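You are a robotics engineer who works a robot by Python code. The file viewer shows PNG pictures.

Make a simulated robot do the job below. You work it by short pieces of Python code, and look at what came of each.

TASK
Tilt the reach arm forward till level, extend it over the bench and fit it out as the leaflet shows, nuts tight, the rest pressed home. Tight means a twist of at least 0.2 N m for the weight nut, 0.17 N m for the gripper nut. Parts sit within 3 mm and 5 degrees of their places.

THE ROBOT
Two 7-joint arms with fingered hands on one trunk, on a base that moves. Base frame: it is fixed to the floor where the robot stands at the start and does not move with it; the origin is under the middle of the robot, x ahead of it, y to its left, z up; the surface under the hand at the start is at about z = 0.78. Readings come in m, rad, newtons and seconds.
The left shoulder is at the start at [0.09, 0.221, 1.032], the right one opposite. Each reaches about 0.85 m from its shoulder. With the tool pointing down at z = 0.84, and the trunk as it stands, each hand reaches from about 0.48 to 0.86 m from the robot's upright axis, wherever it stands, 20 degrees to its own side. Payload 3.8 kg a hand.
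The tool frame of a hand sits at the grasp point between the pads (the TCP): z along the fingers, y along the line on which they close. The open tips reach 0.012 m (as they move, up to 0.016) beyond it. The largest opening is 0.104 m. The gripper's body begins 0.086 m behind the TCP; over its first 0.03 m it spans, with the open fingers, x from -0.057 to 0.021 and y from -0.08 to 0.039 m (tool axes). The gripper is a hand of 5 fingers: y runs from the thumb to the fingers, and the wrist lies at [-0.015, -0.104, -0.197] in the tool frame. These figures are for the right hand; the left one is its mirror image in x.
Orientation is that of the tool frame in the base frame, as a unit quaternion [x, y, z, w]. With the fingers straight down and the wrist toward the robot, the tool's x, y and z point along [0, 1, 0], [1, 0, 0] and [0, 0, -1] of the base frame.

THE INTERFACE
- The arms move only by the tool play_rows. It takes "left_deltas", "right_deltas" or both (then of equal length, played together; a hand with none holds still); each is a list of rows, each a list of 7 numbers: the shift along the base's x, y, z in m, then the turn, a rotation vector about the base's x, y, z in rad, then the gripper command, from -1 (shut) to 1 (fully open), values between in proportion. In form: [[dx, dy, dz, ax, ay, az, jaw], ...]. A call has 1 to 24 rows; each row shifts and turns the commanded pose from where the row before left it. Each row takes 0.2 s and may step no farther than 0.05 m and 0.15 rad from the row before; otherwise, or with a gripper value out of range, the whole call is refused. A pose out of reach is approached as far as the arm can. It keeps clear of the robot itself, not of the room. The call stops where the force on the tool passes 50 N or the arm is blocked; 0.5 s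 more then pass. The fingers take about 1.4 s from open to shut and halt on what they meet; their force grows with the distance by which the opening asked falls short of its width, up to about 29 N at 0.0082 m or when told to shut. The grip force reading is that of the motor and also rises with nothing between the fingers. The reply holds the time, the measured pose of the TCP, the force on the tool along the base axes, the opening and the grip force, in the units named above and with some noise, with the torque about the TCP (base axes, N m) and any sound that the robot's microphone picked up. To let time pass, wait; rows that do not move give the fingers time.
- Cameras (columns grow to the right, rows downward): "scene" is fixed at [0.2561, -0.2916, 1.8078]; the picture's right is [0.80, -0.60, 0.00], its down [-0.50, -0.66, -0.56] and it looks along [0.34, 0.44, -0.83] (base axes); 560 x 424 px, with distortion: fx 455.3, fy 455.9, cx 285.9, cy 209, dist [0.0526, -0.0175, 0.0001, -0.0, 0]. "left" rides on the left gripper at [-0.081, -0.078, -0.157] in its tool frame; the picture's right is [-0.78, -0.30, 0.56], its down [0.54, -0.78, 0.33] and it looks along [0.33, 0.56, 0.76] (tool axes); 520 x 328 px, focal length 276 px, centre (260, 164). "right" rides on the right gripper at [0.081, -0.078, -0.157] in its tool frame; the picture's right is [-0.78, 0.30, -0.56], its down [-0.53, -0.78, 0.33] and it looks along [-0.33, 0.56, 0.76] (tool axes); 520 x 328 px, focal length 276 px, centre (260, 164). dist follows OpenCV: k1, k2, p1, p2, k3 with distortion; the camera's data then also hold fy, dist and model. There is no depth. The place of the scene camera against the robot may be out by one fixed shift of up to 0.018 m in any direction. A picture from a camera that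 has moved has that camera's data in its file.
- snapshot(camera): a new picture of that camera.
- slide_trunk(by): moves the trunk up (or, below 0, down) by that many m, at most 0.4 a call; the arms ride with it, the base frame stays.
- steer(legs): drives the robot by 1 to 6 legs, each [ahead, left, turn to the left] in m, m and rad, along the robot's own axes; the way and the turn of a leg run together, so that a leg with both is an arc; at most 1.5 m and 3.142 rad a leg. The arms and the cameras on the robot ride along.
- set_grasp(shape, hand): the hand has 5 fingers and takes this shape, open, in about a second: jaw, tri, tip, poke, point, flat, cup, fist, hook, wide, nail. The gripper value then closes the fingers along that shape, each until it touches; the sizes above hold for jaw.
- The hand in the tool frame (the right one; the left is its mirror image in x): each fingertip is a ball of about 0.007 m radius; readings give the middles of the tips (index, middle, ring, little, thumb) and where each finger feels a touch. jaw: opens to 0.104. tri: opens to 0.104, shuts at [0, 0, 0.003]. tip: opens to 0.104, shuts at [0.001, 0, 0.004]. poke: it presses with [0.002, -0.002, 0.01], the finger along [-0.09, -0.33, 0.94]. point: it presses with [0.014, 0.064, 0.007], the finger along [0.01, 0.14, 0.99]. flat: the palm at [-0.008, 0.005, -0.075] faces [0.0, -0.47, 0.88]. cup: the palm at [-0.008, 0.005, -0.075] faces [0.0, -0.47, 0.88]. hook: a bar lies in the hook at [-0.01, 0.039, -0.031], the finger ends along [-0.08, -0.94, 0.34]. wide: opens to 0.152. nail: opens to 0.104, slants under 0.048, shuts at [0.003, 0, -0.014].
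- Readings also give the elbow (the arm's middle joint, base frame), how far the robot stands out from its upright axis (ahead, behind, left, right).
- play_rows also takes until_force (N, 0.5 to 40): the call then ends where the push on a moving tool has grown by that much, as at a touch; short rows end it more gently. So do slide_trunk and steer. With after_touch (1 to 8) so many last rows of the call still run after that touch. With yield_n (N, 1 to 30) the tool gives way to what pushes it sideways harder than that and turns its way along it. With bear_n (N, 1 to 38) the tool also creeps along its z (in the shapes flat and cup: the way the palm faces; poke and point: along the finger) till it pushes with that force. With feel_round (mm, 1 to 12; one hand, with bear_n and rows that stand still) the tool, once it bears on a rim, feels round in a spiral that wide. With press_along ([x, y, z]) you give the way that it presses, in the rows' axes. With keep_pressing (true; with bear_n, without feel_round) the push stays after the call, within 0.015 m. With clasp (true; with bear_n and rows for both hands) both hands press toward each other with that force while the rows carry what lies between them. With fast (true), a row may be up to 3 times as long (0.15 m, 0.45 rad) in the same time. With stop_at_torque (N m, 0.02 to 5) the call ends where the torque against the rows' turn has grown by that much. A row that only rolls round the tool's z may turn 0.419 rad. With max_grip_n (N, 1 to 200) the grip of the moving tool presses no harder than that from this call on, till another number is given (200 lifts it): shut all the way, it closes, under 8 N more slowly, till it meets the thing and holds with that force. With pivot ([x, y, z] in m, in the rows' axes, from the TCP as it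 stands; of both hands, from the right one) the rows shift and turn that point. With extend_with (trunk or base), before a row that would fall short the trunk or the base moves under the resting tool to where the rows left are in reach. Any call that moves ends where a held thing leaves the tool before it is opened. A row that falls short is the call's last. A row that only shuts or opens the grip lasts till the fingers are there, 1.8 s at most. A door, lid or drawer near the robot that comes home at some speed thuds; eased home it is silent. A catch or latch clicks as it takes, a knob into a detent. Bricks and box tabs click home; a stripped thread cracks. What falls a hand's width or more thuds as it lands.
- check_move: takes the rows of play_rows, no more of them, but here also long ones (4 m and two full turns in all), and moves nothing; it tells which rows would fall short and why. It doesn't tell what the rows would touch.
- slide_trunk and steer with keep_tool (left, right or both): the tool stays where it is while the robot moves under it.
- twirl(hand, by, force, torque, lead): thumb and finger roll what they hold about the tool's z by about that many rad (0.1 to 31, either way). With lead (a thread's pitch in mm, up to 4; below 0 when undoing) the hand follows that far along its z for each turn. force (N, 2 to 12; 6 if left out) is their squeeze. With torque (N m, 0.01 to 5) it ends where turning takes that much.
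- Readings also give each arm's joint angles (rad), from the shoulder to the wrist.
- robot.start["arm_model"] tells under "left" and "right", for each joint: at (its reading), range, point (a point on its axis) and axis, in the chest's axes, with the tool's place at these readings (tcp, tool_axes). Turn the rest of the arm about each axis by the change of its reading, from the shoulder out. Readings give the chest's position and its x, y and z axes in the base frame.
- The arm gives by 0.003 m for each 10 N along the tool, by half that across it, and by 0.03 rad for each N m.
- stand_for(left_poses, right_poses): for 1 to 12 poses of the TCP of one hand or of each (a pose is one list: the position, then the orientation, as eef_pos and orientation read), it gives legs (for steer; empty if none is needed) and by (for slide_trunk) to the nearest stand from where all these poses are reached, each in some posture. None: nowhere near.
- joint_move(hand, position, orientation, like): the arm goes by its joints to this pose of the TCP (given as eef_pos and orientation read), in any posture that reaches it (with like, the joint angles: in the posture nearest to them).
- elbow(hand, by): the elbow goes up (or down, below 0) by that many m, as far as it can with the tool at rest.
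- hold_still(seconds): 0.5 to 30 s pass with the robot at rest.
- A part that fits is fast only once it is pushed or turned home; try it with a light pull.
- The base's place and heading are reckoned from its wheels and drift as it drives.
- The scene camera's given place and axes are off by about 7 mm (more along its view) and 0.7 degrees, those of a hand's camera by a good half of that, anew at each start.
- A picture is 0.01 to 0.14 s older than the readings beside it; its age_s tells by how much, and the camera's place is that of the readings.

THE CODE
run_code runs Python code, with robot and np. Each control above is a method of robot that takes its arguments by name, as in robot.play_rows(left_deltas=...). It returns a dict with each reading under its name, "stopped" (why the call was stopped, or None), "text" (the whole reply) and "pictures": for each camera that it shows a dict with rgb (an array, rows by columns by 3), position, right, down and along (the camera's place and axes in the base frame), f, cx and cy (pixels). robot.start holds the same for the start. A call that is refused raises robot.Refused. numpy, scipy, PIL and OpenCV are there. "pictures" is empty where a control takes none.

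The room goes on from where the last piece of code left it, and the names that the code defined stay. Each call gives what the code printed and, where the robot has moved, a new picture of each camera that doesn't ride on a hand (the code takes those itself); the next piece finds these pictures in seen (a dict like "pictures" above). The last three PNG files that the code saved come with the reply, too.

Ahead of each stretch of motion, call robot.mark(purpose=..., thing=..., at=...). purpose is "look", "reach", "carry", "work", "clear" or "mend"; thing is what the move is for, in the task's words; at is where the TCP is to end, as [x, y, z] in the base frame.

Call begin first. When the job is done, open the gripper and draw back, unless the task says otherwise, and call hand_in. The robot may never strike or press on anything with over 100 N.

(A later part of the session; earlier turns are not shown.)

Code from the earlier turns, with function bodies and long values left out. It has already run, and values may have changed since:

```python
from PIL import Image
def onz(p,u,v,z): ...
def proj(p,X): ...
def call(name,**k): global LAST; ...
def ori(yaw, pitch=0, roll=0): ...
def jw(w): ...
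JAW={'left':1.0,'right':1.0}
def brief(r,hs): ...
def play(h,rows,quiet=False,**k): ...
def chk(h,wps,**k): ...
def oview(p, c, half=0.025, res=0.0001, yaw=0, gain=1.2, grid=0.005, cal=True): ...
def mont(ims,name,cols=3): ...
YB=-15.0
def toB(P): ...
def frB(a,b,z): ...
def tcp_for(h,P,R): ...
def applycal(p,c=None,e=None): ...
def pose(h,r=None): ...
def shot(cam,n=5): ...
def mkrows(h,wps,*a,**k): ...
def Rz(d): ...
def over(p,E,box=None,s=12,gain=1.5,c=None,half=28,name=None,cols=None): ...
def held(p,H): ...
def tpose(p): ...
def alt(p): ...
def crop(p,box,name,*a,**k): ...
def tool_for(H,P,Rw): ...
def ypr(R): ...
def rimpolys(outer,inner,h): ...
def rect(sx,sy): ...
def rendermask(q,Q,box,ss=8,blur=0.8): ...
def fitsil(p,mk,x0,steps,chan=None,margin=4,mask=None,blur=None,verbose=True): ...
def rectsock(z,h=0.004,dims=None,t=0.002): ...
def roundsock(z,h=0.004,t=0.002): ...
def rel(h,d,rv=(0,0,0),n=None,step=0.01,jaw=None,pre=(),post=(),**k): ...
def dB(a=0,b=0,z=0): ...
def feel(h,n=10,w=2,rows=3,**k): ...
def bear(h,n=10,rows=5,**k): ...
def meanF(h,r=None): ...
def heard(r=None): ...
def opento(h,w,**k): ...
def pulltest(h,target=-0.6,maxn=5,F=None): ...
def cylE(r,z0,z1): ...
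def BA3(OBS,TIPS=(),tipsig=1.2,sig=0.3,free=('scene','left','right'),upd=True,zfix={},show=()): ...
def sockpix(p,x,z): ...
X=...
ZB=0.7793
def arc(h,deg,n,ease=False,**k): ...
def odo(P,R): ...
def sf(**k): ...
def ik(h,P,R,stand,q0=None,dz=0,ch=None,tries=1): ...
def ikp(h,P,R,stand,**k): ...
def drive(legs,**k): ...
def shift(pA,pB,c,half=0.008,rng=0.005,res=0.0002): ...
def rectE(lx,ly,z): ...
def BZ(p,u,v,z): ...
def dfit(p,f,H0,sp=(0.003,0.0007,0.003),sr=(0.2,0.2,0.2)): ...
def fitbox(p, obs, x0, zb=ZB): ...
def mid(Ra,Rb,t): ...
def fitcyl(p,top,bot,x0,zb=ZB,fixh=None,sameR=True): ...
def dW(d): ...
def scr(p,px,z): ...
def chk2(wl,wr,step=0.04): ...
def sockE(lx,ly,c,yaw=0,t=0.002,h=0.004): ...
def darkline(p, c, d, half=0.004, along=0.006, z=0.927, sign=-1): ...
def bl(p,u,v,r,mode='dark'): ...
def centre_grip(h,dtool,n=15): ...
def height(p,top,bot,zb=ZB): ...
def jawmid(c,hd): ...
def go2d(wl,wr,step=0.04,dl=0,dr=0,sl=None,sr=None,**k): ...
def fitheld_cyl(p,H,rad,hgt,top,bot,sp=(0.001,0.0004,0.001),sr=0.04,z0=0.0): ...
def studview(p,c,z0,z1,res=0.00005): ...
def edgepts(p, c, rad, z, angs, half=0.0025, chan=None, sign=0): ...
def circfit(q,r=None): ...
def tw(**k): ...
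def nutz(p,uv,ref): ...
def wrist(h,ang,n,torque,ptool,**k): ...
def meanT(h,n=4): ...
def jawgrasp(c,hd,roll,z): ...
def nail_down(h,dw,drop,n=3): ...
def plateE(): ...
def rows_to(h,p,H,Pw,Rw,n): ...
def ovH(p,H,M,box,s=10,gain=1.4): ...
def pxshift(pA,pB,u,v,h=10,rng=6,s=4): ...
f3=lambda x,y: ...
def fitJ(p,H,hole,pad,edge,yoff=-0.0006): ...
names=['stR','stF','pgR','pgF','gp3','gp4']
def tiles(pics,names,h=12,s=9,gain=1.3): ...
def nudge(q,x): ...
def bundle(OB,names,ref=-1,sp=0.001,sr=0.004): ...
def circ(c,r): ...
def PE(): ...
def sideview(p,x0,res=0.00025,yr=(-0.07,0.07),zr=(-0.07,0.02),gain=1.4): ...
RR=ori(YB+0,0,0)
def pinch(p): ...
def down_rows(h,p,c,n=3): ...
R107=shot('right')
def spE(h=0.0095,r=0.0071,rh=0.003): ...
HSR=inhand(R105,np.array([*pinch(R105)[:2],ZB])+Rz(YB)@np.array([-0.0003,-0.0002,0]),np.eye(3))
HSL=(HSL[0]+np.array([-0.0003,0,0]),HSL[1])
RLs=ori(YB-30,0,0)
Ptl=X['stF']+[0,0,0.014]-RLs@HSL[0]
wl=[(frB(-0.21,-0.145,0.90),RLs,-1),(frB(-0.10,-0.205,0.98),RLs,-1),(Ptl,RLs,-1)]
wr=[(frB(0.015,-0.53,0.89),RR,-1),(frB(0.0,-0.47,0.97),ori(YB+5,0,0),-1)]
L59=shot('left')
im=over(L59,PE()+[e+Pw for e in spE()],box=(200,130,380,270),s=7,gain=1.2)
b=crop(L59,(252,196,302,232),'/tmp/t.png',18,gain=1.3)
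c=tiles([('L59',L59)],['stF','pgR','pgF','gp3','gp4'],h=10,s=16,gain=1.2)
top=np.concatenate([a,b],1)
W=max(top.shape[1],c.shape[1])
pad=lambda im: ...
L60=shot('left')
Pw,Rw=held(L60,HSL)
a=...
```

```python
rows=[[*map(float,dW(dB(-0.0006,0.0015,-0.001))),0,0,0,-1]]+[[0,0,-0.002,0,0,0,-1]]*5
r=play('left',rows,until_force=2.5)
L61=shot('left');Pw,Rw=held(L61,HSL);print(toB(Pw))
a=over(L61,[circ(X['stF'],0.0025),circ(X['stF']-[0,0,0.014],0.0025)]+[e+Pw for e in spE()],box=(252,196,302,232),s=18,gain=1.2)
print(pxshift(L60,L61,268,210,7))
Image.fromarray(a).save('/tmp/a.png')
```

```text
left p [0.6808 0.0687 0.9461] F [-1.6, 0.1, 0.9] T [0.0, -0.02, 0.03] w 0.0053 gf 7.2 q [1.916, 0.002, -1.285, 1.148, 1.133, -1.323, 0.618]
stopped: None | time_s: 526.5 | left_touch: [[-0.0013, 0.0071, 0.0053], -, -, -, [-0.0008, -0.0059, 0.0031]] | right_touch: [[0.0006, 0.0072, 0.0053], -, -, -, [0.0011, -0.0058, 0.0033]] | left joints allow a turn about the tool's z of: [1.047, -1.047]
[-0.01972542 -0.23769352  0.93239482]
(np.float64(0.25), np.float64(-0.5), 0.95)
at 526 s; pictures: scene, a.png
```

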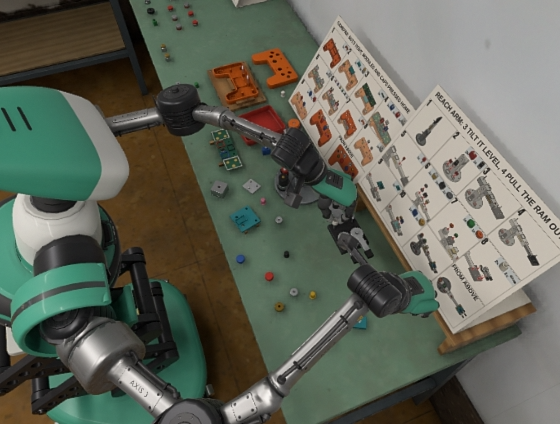

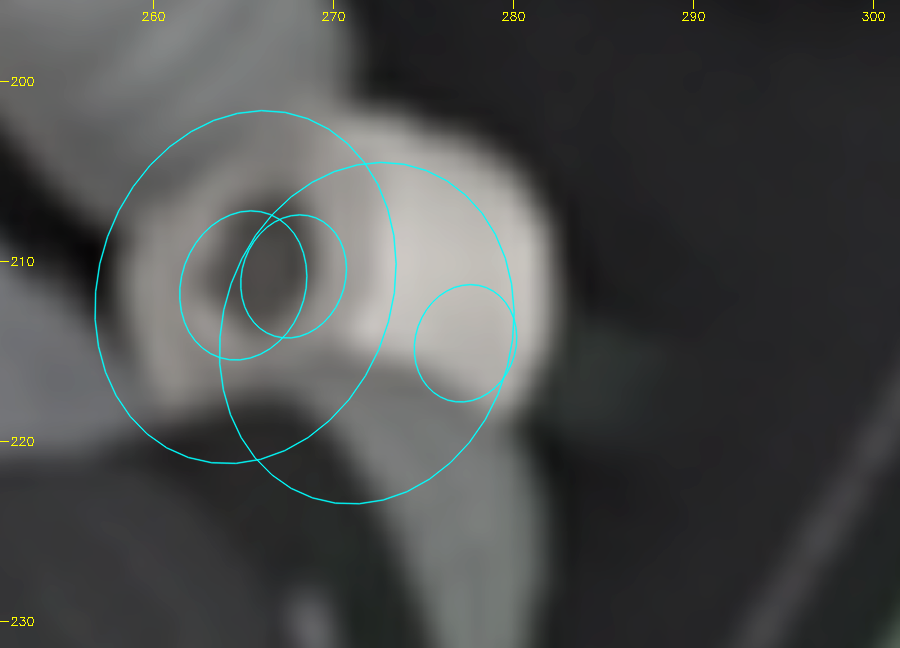

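```python
r=play('left',[[*map(float,dW(dB(-0.0002,-0.0002,-0.004))),0,0,0,-1]]*3+[[0,0,-0.003,0,0,0,-1]]*4,until_force=3.5)
L62=shot('left');Pw,Rw=held(L62,HSL);print(toB(Pw))
a=over(L62,PE()+[e+Pw for e in spE()],box=(230,160,340,250),s=9,gain=1.2)
Image.fromarray(a).save('/tmp/a.png')
```

```text
left p [0.6797 0.0684 0.9269] F [-0.2, -0.6, 0.8] T [0.0, -0.05, 0.0] w 0.0056 gf 7.1 q [1.887, 0.016, -1.321, 1.173, 1.121, -1.286, 0.642]
stopped: stopped in row 7 (left hand): the force on the tool changed by as much as was asked; the commanded pose now lies on the row's line, as far along as the tool got | time_s: 528.6 | left_touch: [[-0.0027, 0.0077, 0.0062], -, -, -, [-0.0007, -0.0056, 0.0029]] | right_touch: [[-0.0004, 0.0069, 0.0054], -, -, -, [0.0003, -0.0058, 0.0028]] | left joints allow a turn about the tool's z of: [1.047, -1.047] | stopped in row 7 (left hand): the force on the tool changed by as much as was asked; the commanded pose now lies on the row's line, as far along as the tool got
[-0.02013018 -0.238669    0.9130271 ]
at 529 s; pictures: scene, a.png
```

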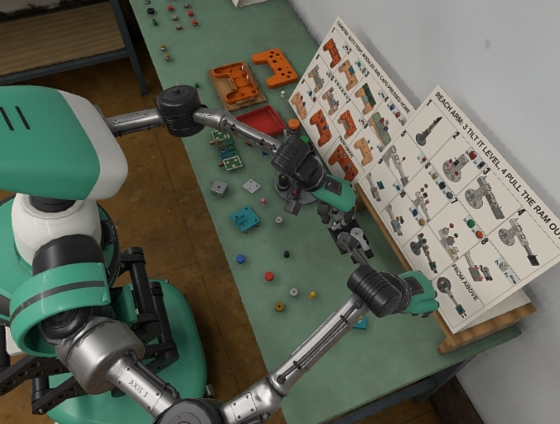

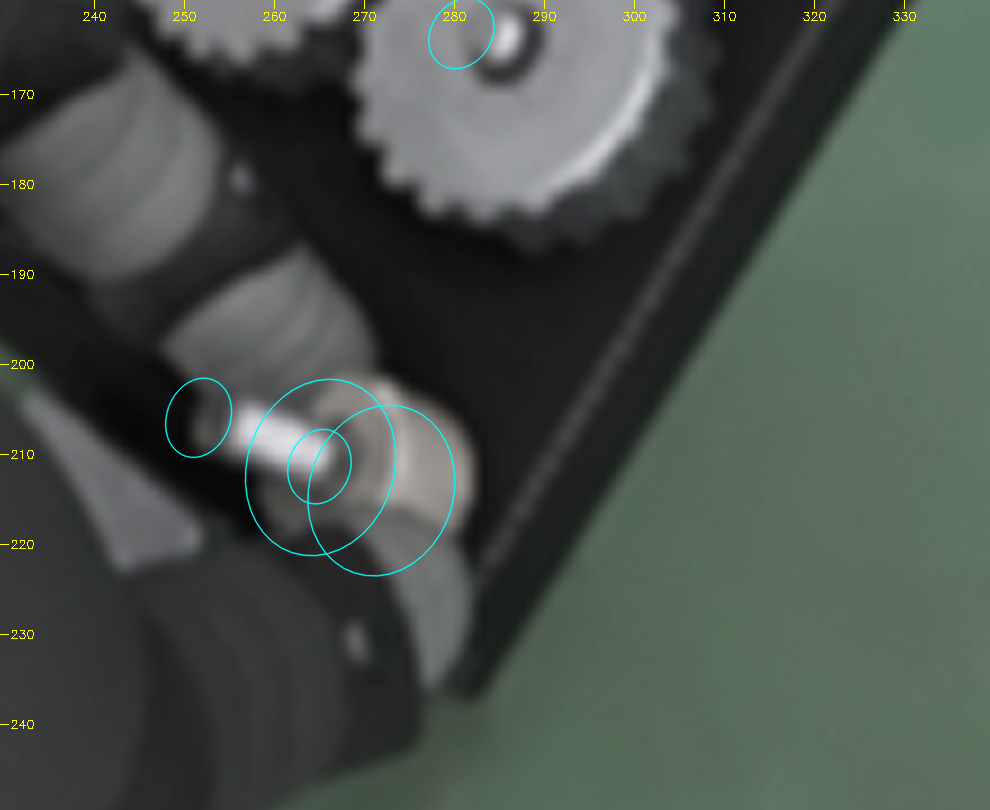

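```python
robot.mark(purpose='clear',thing='white spacer',at=[float(v) for v in frB(-0.02,-0.2388,0.97)])
r=play('left',[[0,0,0.001,0,0,0,jw(0.021)],[0,0,0.001,0,0,0,jw(0.021)],[0,0,0.015,0,0,0,jw(0.021)],[0,0,0.025,0,0,0,jw(0.021)]])
L63=shot('left')
a=over(L63,PE()+[e+np.array([*X['stF'][:2],0.9125]) for e in spE()],box=(230,150,350,250),s=8,gain=1.2)
Image.fromarray(a).save('/tmp/a.png')
cT=frB(-0.182,-0.057,0.7905);RT=ori(YB-76.4,0,0);gT=tcp_for('left',cT,RT)
PL,RL0=pose('left');RRs=ori(YB+10,0,0)
HSR=(HSR[0]+np.array([0,0,0]),HSR[1])
Ptr=X['stR']+[0,0,0.014]-RRs@HSR[0]
wl=[(frB(-0.09,-0.18,0.985),mid(RL0,RT,0.3),jw(0.04)),(frB(-0.17,-0.08,0.92),mid(RL0,RT,0.85),jw(0.07)),(gT+[0,0,0.05],RT,jw(0.078))]
wr=[(frB(0.02,-0.30,0.985),RRs,-1),(Ptr,RRs,-1)]
chk('left',wl);chk('right',wr);
```

```text
left p [0.6801 0.0693 0.9674] F [-0.8, 0.1, -0.5] T [-0.01, 0.0, -0.03] w 0.0201 gf 0.1 q [1.95, -0.016, -1.265, 1.11, 1.157, -1.344, 0.595]
stopped: None | time_s: 529.9 | right_touch: [[0.0001, 0.008, 0.0052], -, -, -, [0.0, -0.0061, 0.0033]] | left joints allow a turn about the tool's z of: [1.047, -1.047]
left 9 rows: every row is in reach
left fingertips at the last pose, as now bent (base frame): [[0.572, 0.27, 0.841], [0.582, 0.291, 0.897], [0.598, 0.294, 0.904], [0.61, 0.294, 0.91], [0.573, 0.306, 0.842]]
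right 7 rows: every row is in reach
right fingertips at the last pose, as now bent (base frame): [[0.736, 0.057, 0.961], [0.721, 0.05, 1.024], [0.717, 0.033, 1.032], [0.716, 0.021, 1.037], [0.713, 0.058, 0.963]]
at 530 s; pictures: scene, a.png
```

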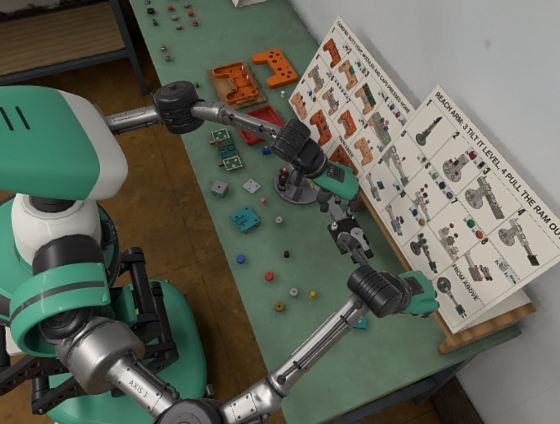

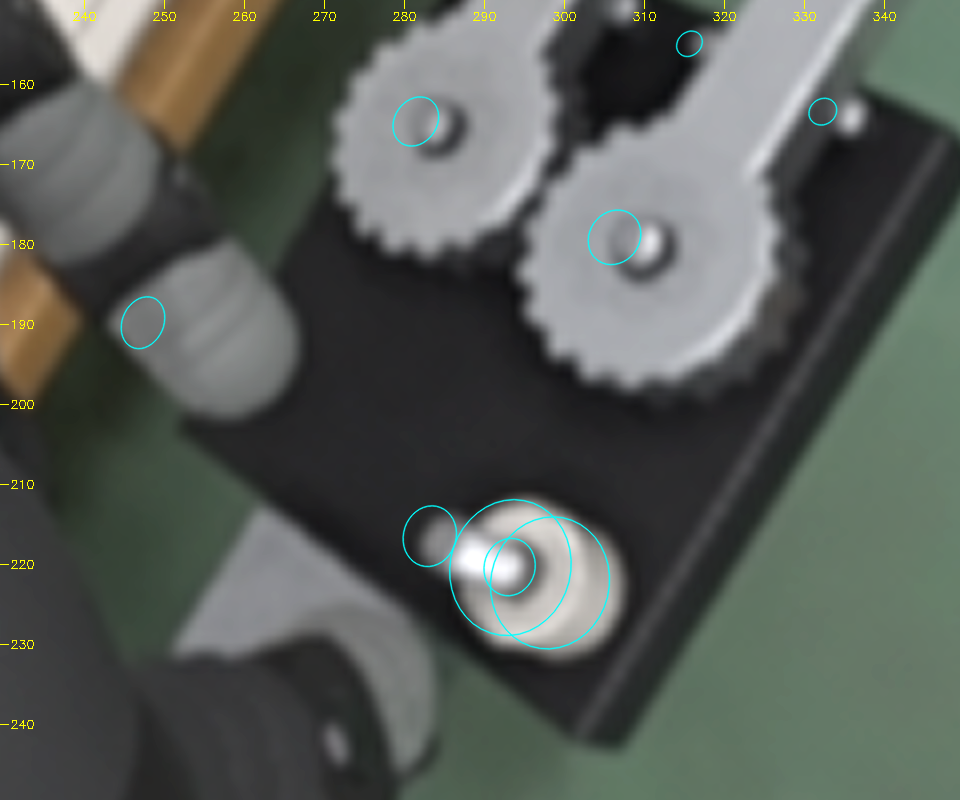

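```python
robot.mark(purpose='carry',thing='white spacer',at=[float(v) for v in X['stR']+[0,0,-0.014]])
r=go2d(wl,wr,step=0.035,dr=3)
L64=shot('left');R108=shot('right')
Pw,Rw=held(R108,HSR);print(toB(Pw),pxshift(R107,R108,251,216,7))
a=over(R108,PE()+[e+Pw for e in spE()],box=(170,170,310,290),s=7,gain=1.4)
b=over(R108,[circ(X['stR'],0.0025),circ(X['stR']-[0,0,0.014],0.0025)]+[e+Pw for e in spE()],box=(218,200,268,240),s=18,gain=1.4)
mont([a,b],'/tmp/a.png')
im=crop(L64,(0,0,520,328),'/tmp/t.png',3,gain=1.3);Image.fromarray(im).save('/tmp/b2.png')
```

```text
11 None [('left', [-0.1812, -0.0572, 0.8444], 0.0816, [0.0, 0.4, -0.1]), ('right', [0.027, -0.2391, 0.9652], 0.0053, [1.3, 0.5, -0.3])] []
[ 0.02581574 -0.23696455  0.95292529] (np.float64(0.0), np.float64(-1.75), 0.9)
at 533 s; pictures: scene, a.png, b2.png
```

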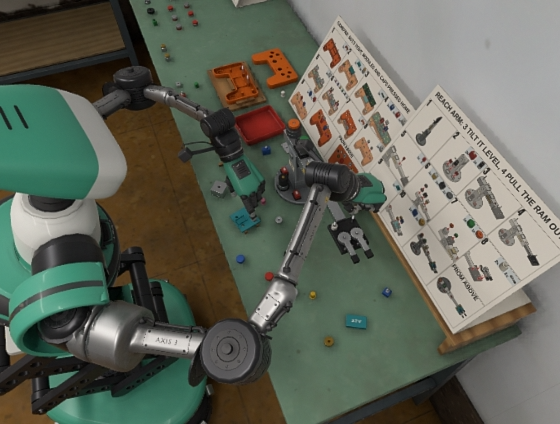

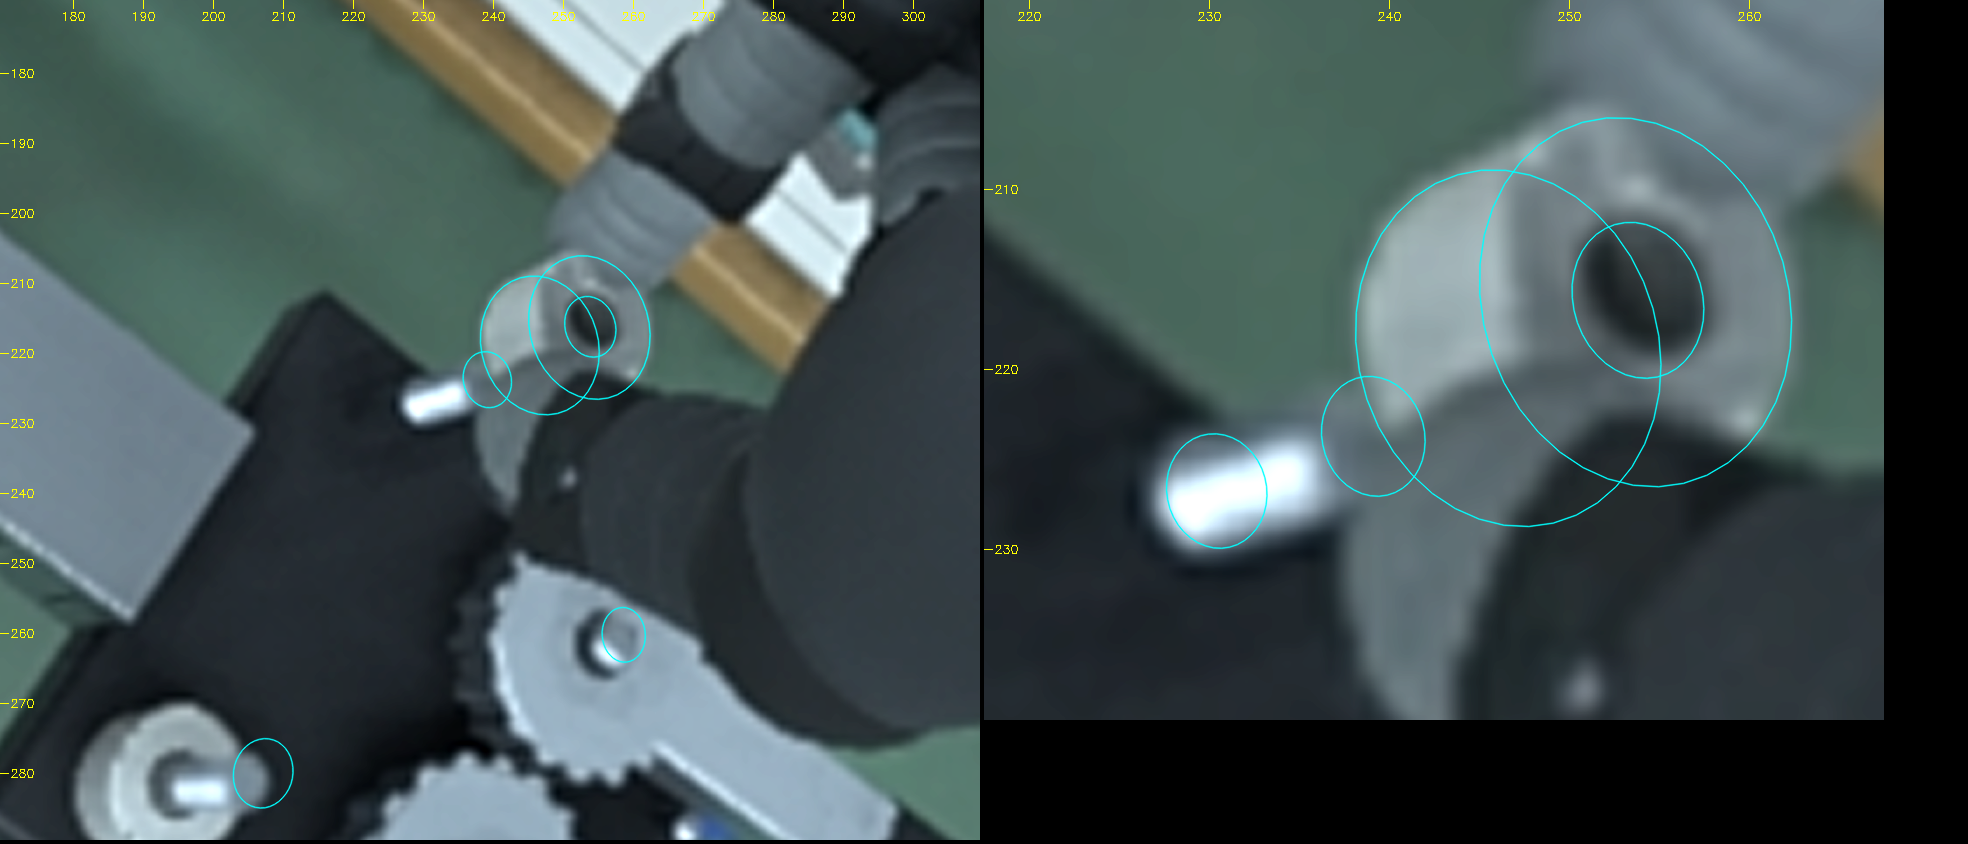

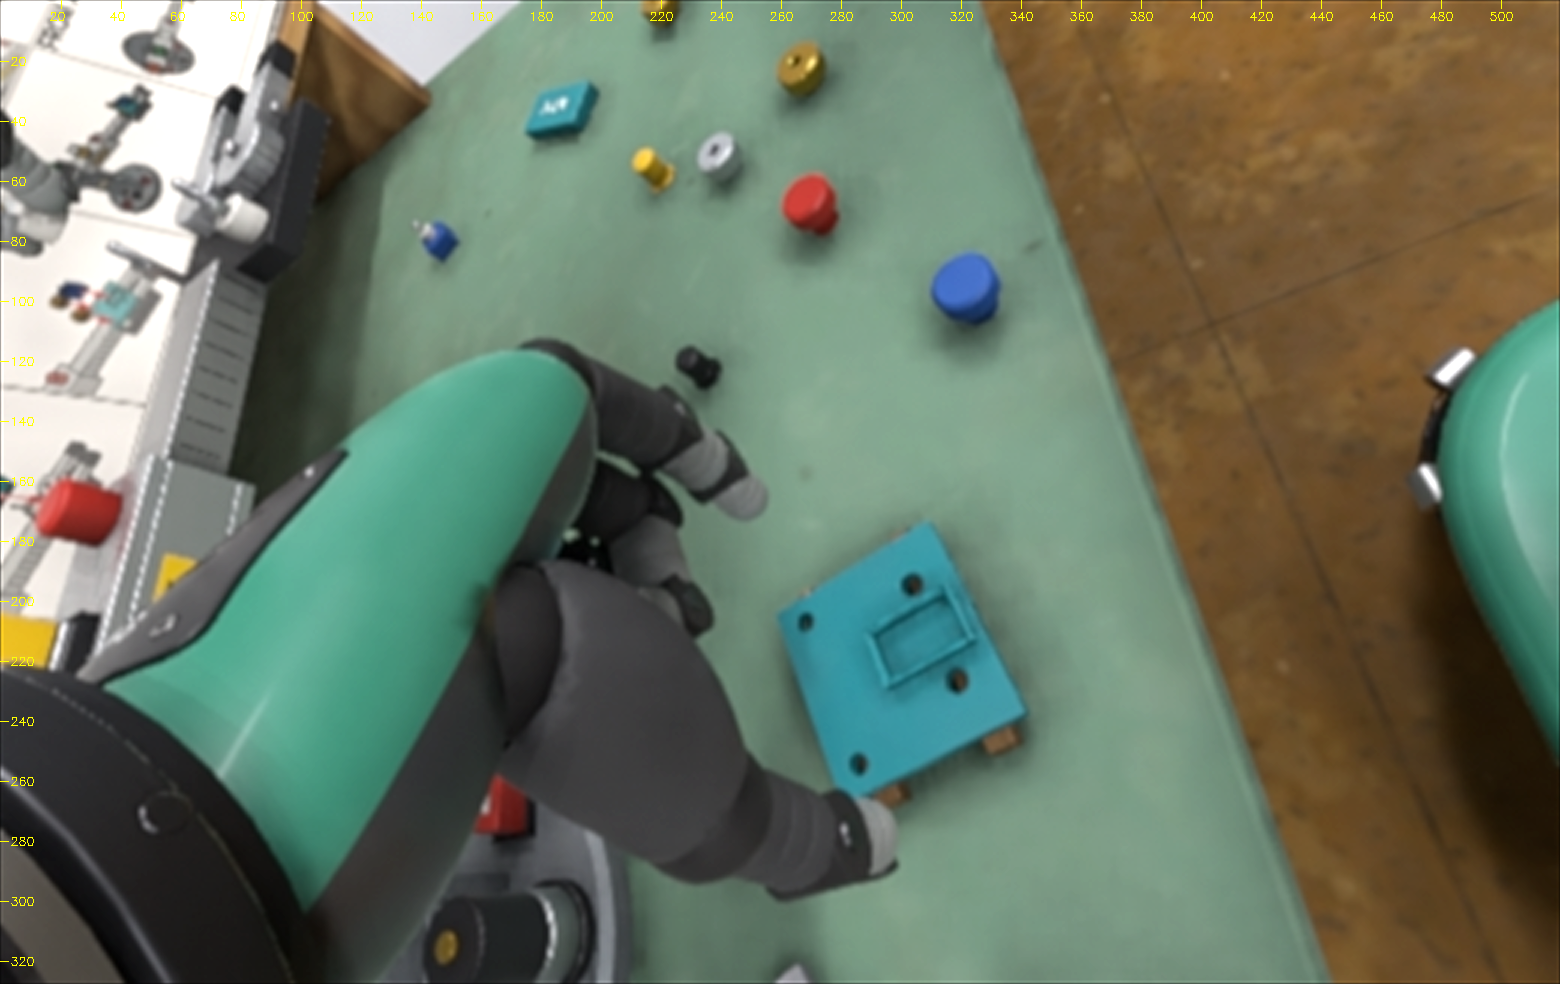

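```python
q=applycal(R108)
Ps=onz(q,237.6,224.6,0.9385);Pb=onz(q,246.7,218.0,Pw[2]);d=Ps-Pb;print(toB(Ps),toB(Pb))
d[2]=-0.006
r=play('right',[[*map(float,dW(d)),0,0,0,-1],[0,0,-0.004,0,0,0,-1]])
R109=shot('right');Pw,Rw=held(R109,HSR);print(toB(Pw),pxshift(R108,R109,251,215,7),pxshift(R108,R109,200,281,7,rng=14))
b=over(R109,[circ(Ps,0.0025),circ(Ps-[0,0,0.013],0.0025)]+[e+Pw for e in spE()],box=(218,200,268,240),s=18,gain=1.4)
Image.fromarray(b).save('/tmp/a.png')
```

```text
[ 0.02466269 -0.23833875  0.9385    ] [ 0.02622069 -0.23663927  0.95292529]
right p [0.7211 0.0541 0.9558] F [0.0, 0.0, 0.4] T [-0.03, 0.0, -0.01] w 0.0053 gf 6.9 q [2.0, 0.726, -1.429, 1.51, 1.29, -1.285, 0.639]
stopped: None | time_s: 534.1 | right_touch: [[0.0012, 0.007, 0.0052], -, -, -, [0.0009, -0.0057, 0.0026]] | right joints allow a turn about the tool's z of: [1.92, -1.571]
[ 0.02539552 -0.23903689  0.94418103] (np.float64(0.0), np.float64(0.0), 1.0) (np.float64(5.75), np.float64(-5.0), 0.96)
at 534 s; pictures: scene, a.png
```

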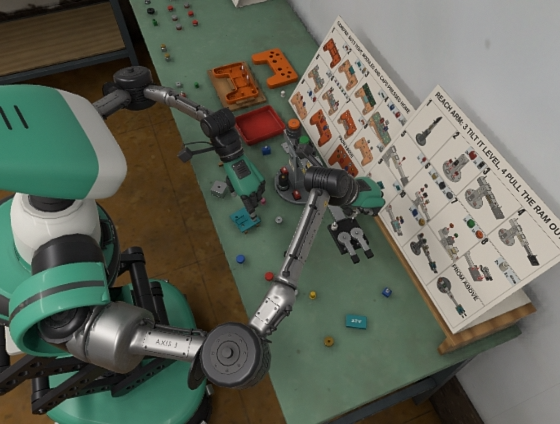

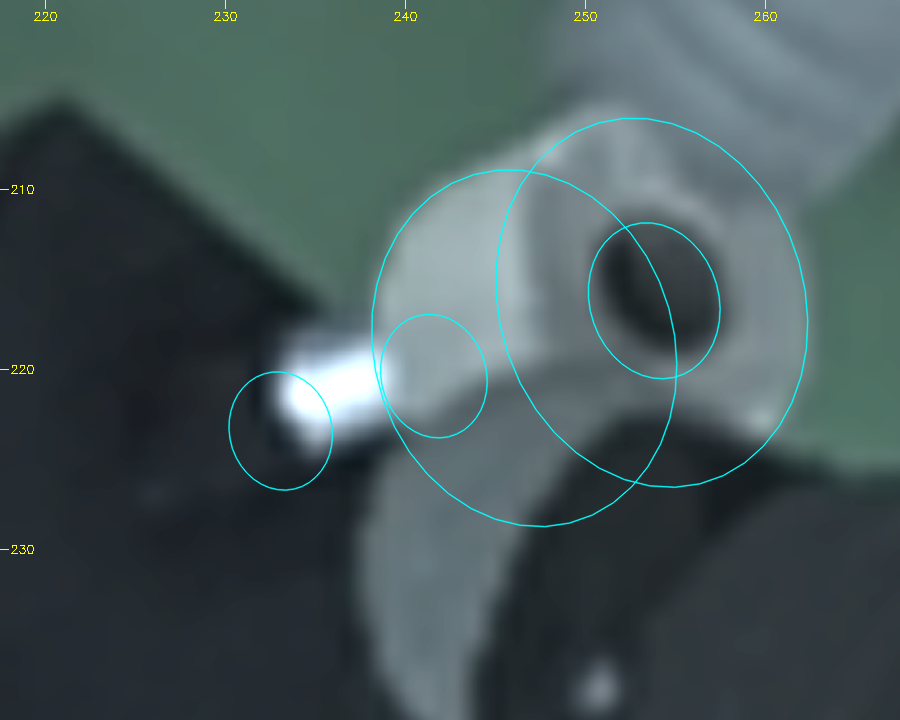

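```python
q0=applycal(R108);q1=applycal(R109)
es=[]
for (u,v,z,h) in ((200,281,0.932,7),(256,261,0.923,7),(215,215,0.912,6)):
    P_=onz(q0,u,v,z);pred=proj(q1,P_)-[u,v];ob=pxshift(R108,R109,u,v,h,rng=14);es.append(np.array(ob[:2])-pred);print(np.round(pred,2),ob)
e=np.mean(es[:2],0);tip=proj(q1,Ps)+e;print(e,tip)
Ps1=onz(q1,*tip,0.9385);Pb1=onz(q1,246.7,218.0,Pw[2]);print(np.round((toB(Ps1)-toB(Pb1))*1000,2))
```

```text
[ 3.12 -2.55] (np.float64(5.75), np.float64(-5.0), 0.96)
[ 4.27 -2.83] (np.float64(6.5), np.float64(-4.5), 0.56)
[ 2.9  -4.18] (np.float64(4.75), np.float64(-6.0), 0.99)
[ 2.42844511 -2.05646771] [244.05033574 218.32515588]
[ 1.4  -0.48 -5.68]
at 534 s; pictures: none, as the robot has not moved
```

```python
rows=[[*map(float,dW(dB(0.0010,-0.0002,-0.001))),0,0,0,-1]]+[[0,0,-0.002,0,0,0,-1]]*5
r=play('right',rows,until_force=2.5)
R110=shot('right');Pw,Rw=held(R110,HSR);print(toB(Pw),pxshift(R109,R110,251,215,7))
b=over(R110,[circ(Ps,0.0025),circ(Ps-[0,0,0.013],0.0025)]+[e+Pw for e in spE()],box=(218,200,268,240),s=18,gain=1.4)
Image.fromarray(b).save('/tmp/a.png')
```

```text
right p [0.7214 0.053  0.9442] F [1.2, 0.4, -0.8] T [0.03, -0.02, 0.0] w 0.0053 gf 7.5 q [1.981, 0.731, -1.433, 1.518, 1.276, -1.267, 0.644]
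stopped: None | time_s: 535.9 | right_touch: [[0.001, 0.0072, 0.0052], -, -, -, [0.0008, -0.0061, 0.0031]] | right joints allow a turn about the tool's z of: [1.92, -1.571]
[ 0.02674971 -0.24016576  0.93247115] (np.float64(0.0), np.float64(0.0), 0.97)
at 536 s; pictures: scene, a.png
```

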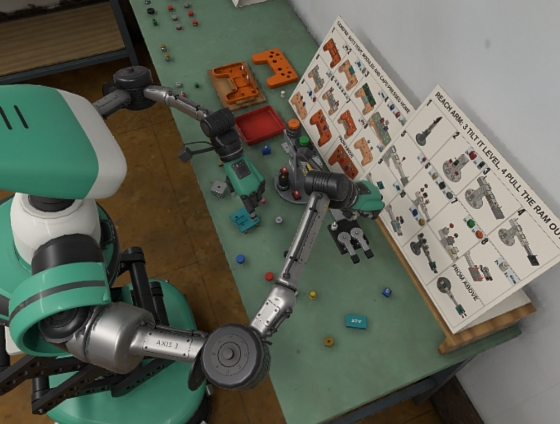

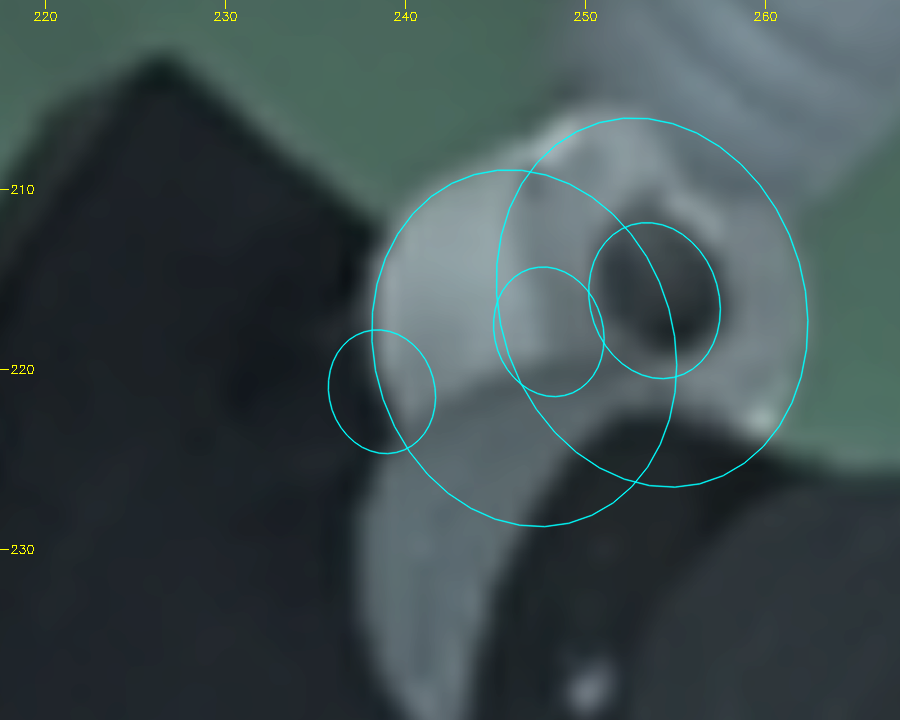

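```python
r=play('right',[[0,0,-0.004,0,0,0,-1]]*3+[[0,0,-0.003,0,0,0,-1]]*4,until_force=3.5)
R111=shot('right');Pw,Rw=held(R111,HSR);print(toB(Pw))
robot.mark(purpose='clear',thing='white spacer',at=[float(v) for v in X['stR']+[0,0,0.03]])
if Pw[2]<0.916:
    r=play('right',[[0,0,0.001,0,0,0,jw(0.02)],[0,0,0.001,0,0,0,jw(0.02)],[0,0,0.015,0,0,0,jw(0.02)],[0,0,0.028,0,0,0,jw(0.02)]])
R112=shot('right')
a=over(R112,PE()+[e+np.array([*X[k][:2],0.9125]) for e in spE() for k in('stR','stF')],box=(170,190,300,315),s=6,gain=1.3)
b=oview(L64,frB(-0.182,-0.057,0.793),half=0.05,res=0.000125,yaw=YB+103.6,gain=1.3,grid=0.01)
mont([a,b],'/tmp/a.png')
```

```text
right p [0.7212 0.0521 0.9255] F [0.4, 0.0, 1.2] T [-0.01, -0.02, 0.01] w 0.0049 gf 6.6 q [1.944, 0.744, -1.44, 1.539, 1.246, -1.239, 0.661]
stopped: stopped in row 7 (right hand): the force on the tool changed by as much as was asked; the commanded pose now lies on the row's line, as far along as the tool got | time_s: 538.0 | right_touch: [[0.0014, 0.0073, 0.0046], -, -, -, [0.0014, -0.0064, 0.0033]] | right joints allow a turn about the tool's z of: [1.92, -1.571] | stopped in row 7 (right hand): the force on the tool changed by as much as was asked; the commanded pose now lies on the row's line, as far along as the tool got
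[ 0.0256922  -0.24029328  0.91170367]
right p [0.7214 0.0537 0.9692] F [-0.1, -0.1, 0.0] T [-0.03, 0.0, -0.01] w 0.0215 gf 0.1 q [2.0, 0.714, -1.391, 1.494, 1.29, -1.319, 0.623]
stopped: None | time_s: 539.3 | right joints allow a turn about the tool's z of: [1.92, -1.396]
at 539 s; pictures: scene, a.png
```

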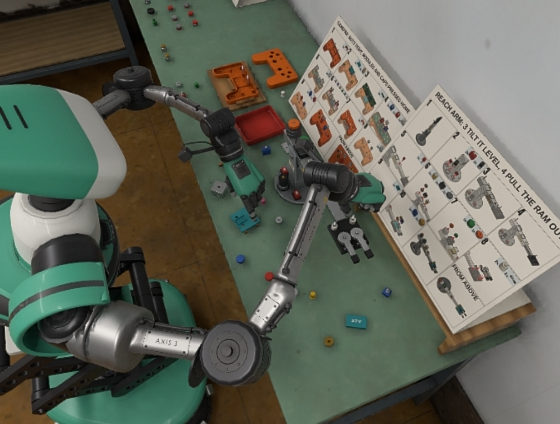

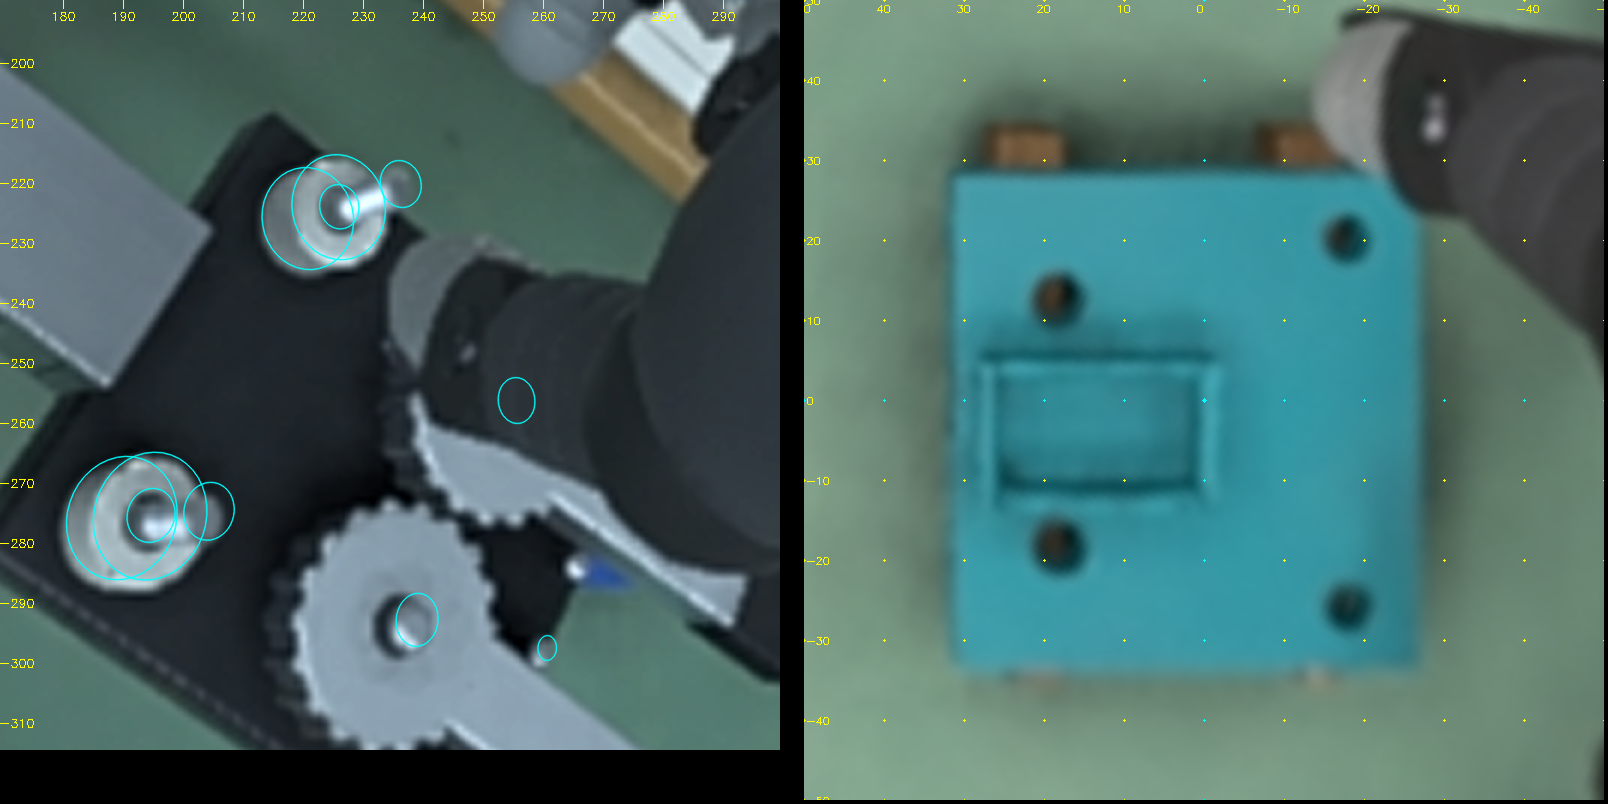

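```python
eu=Rz(YB+103.6)@np.array([1,0,0]);el=Rz(YB+103.6)@np.array([0,1,0]);c0=frB(-0.182,-0.057,0.793)
# plate model: origin mid between the stud holes on the top face, x along B's a when mounted, y = b (outer end at -y)
TO=c0+eu*(-0.0028)+el*(-0.0179);TR=Rz(YB-76.4+0.25)
def rect(x0,x1,y0,y1,z): return np.array([[x0,y0,z],[x1,y0,z],[x1,y1,z],[x0,y1,z],[x0,y0,z]])
TH=dict(sR=(0.023,0,0),sF=(-0.023,0,0),pR=(0.01555,-0.0361,0),pF=(-0.01555,-0.0361,0))
TEAL=[circ(TH['sR'],0.003),circ(TH['sF'],0.003),circ(TH['pR'],0.0033),circ(TH['pF'],0.0033),rect(-0.030,0.030,-0.0475,0.0088,0),rect(-0.030,0.030,-0.0475,0.0088,-0.004),rect(-0.007,0.007,-0.0437,-0.0193,0.003)]
im=over(L64,[e@TR.T+TO for e in TEAL],box=(250,165,350,275),s=9,gain=1.3);Image.fromarray(im).save('/tmp/a.png')
cT=c0+eu*(-0.0028)+el*0.002;cT[2]=0.791
d=dW(cT-pinch(L64));print(d)
a=[[float(d[0]*f),float(d[1]*f),float(d[2]*g),0,0,0,JAW['left']] for f,g in ((0.6,0.3),(0.4,0.3),(0,0.25),(0,0.15))]
RN=ori(YB+0,0,0);gN=tcp_for('right',np.array([*X['brass2'][:2],ZB+0.010]),RN)
PR,RR0=pose('right')
b=mkrows('right',[(frB(-0.04,-0.33,0.975),RN,jw(0.03)),(gN+dB(0.015,0.02,0.10),RN,jw(0.036)),(gN+[0,0,0.03],RN,jw(0.036))],0.04,0.13)
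a=a+[[0]*6+[JAW['left']]]*(len(b)-len(a));print(len(b))
```

```text
[-0.00131062 -0.00307744 -0.05092969]
9
at 539 s; pictures: a.png
```

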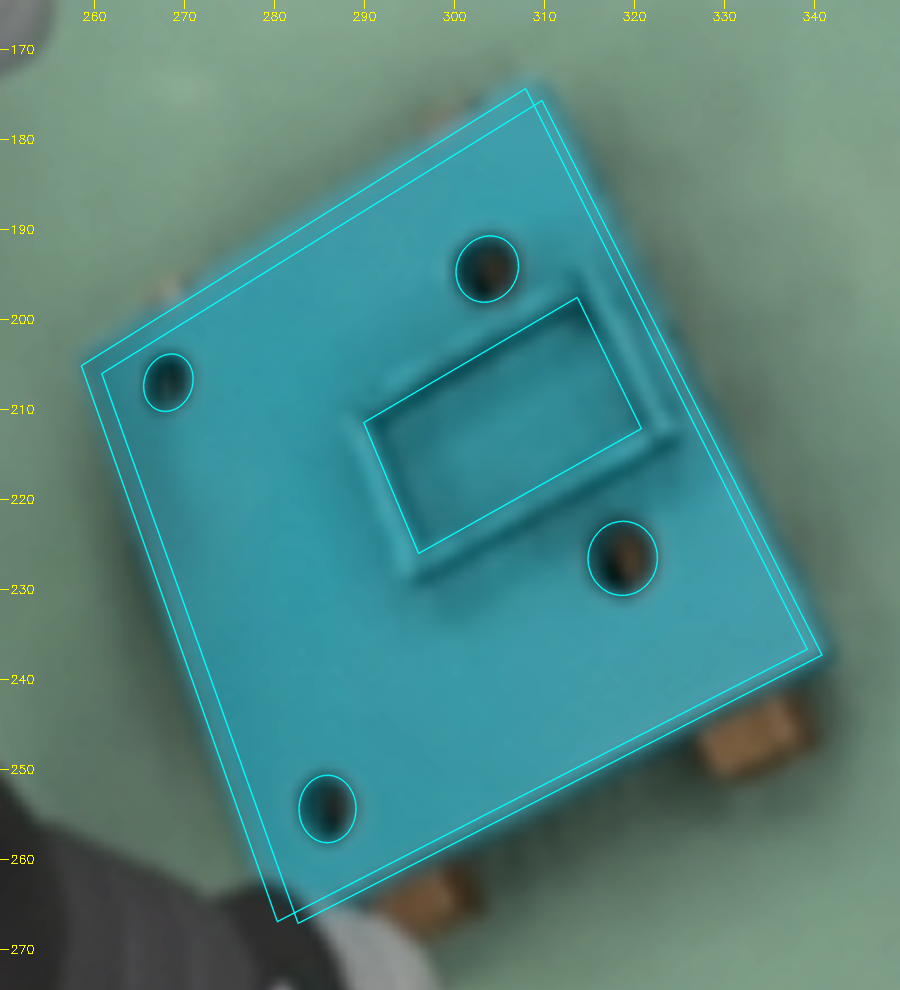

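```python
robot.mark(purpose='reach',thing='teal plate and brass nut',at=[float(v) for v in tcp_for('left',cT,RT)])
a=[[float(v) for v in x] for x in a];b=[[float(v) for v in x] for x in b]
r=call('play_rows',left_deltas=a,right_deltas=b);JAW['right']=b[-1][6];brief(r,['left','right'])
L65=shot('left');R113=shot('right')
pc_=pinch(L65);print(toB(pc_),L65['tips'][[0,4]])
ia=oview(L65,np.array([*pc_[:2],0.793]),half=0.06,res=0.00015,yaw=YB-76.4,gain=1.3,grid=0.01)
ib=oview(R113,np.array([*X['brass2'][:2],ZB+0.0125]),half=0.03,res=0.000075,yaw=YB,gain=1.4)
mont([ia,ib],'/tmp/a.png')
```

```text
left p [0.5672 0.2811 0.7952] F [-0.3, -0.4, 0.5] T [-0.02, -0.01, 0.01] w 0.0816 gf 0.0 q [1.388, 0.826, -1.175, 2.065, 1.424, -1.117, -0.187]
right p [ 0.5326 -0.0998  0.8227] F [-0.3, 0.6, 0.6] T [0.02, 0.05, -0.03] w 0.035 gf 0.1 q [1.747, 1.546, -1.484, 2.098, 1.183, -1.012, 0.653]
stopped: None | time_s: 541.7 | left joints allow a turn about the tool's z of: [2.967, -2.793] | right joints allow a turn about the tool's z of: [2.443, -3.316]
[-0.18519737 -0.05982925  0.79106236] [[-0.0005  0.0461  0.005 ]
 [ 0.0015 -0.0468  0.0032]]
at 542 s; pictures: scene, a.png
```

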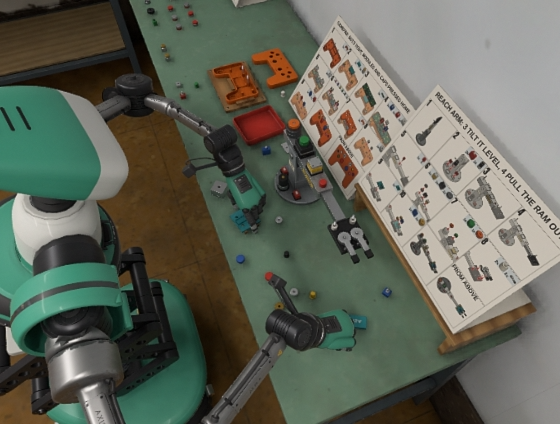

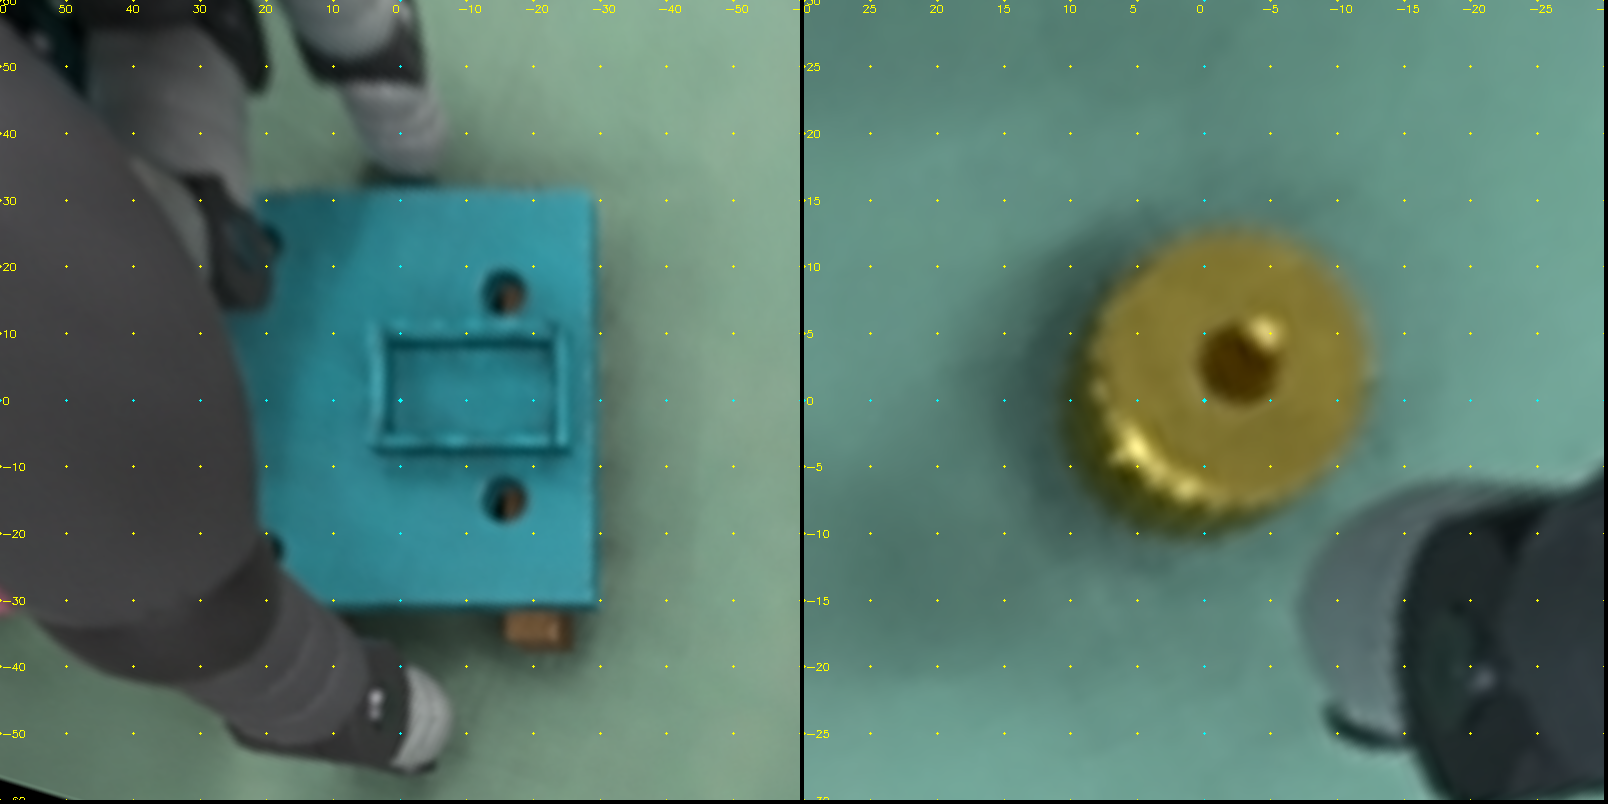

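```python
cN=np.array([*X['brass2'][:2],0.7908])+dB(0.0024,-0.0022,0)
b=down_rows('right',R113,cN)+[[0]*6+[JAW['right']]]*3
a=[[0]*6+[-1.0]]*6
r=call('play_rows',left_deltas=a,right_deltas=b,max_grip_n=10);JAW['left']=-1;brief(r,['left','right'])
L66=shot('left');R114=shot('right')
pc_=pinch(L66);print(toB(pc_),L66['tips'][[0,4]])
ia=oview(L66,np.array([*pc_[:2],0.793]),half=0.06,res=0.00015,yaw=YB-76.4,gain=1.3,grid=0.01)
pc_=pinch(R114);print(toB(pc_),R114['tips'][[0,4]])
ib=oview(R114,np.array([*pc_[:2],ZB+0.0134]),half=0.03,res=0.000075,yaw=YB,gain=1.4)
mont([ia,ib],'/tmp/a.png')
```

```text
left p [0.5671 0.281  0.7951] F [-0.2, -0.2, -0.4] T [-0.02, -0.01, 0.01] w 0.0643 gf 5.6 q [1.388, 0.826, -1.175, 2.065, 1.424, -1.117, -0.187]
right p [ 0.5352 -0.0998  0.7942] F [-1.3, -0.3, -0.2] T [0.02, 0.0, 0.0] w 0.035 gf 0.1 q [1.689, 1.534, -1.517, 2.086, 1.115, -0.941, 0.689]
stopped: None | time_s: 543.3 | left_mean force: [-0.27, 0.38, -0.1] | left_touch: [[-0.0002, 0.0325, 0.0038], -, -, -, [0.0018, -0.0298, 0.0034]] | right_mean force: [0.06, 0.26, 0.17] | left joints allow a turn about the tool's z of: [2.967, -2.793] | right joints allow a turn about the tool's z of: [2.443, -3.316]
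[-0.18520357 -0.05992121  0.79104126] [[ 0.0009  0.0382  0.004 ]
 [ 0.0008 -0.0364  0.0029]]
[-0.11542927 -0.43563999  0.78887221] [[ 0.0015  0.0239  0.0049]
 [-0.0004 -0.0256  0.0036]]
at 543 s; pictures: scene, a.png
```

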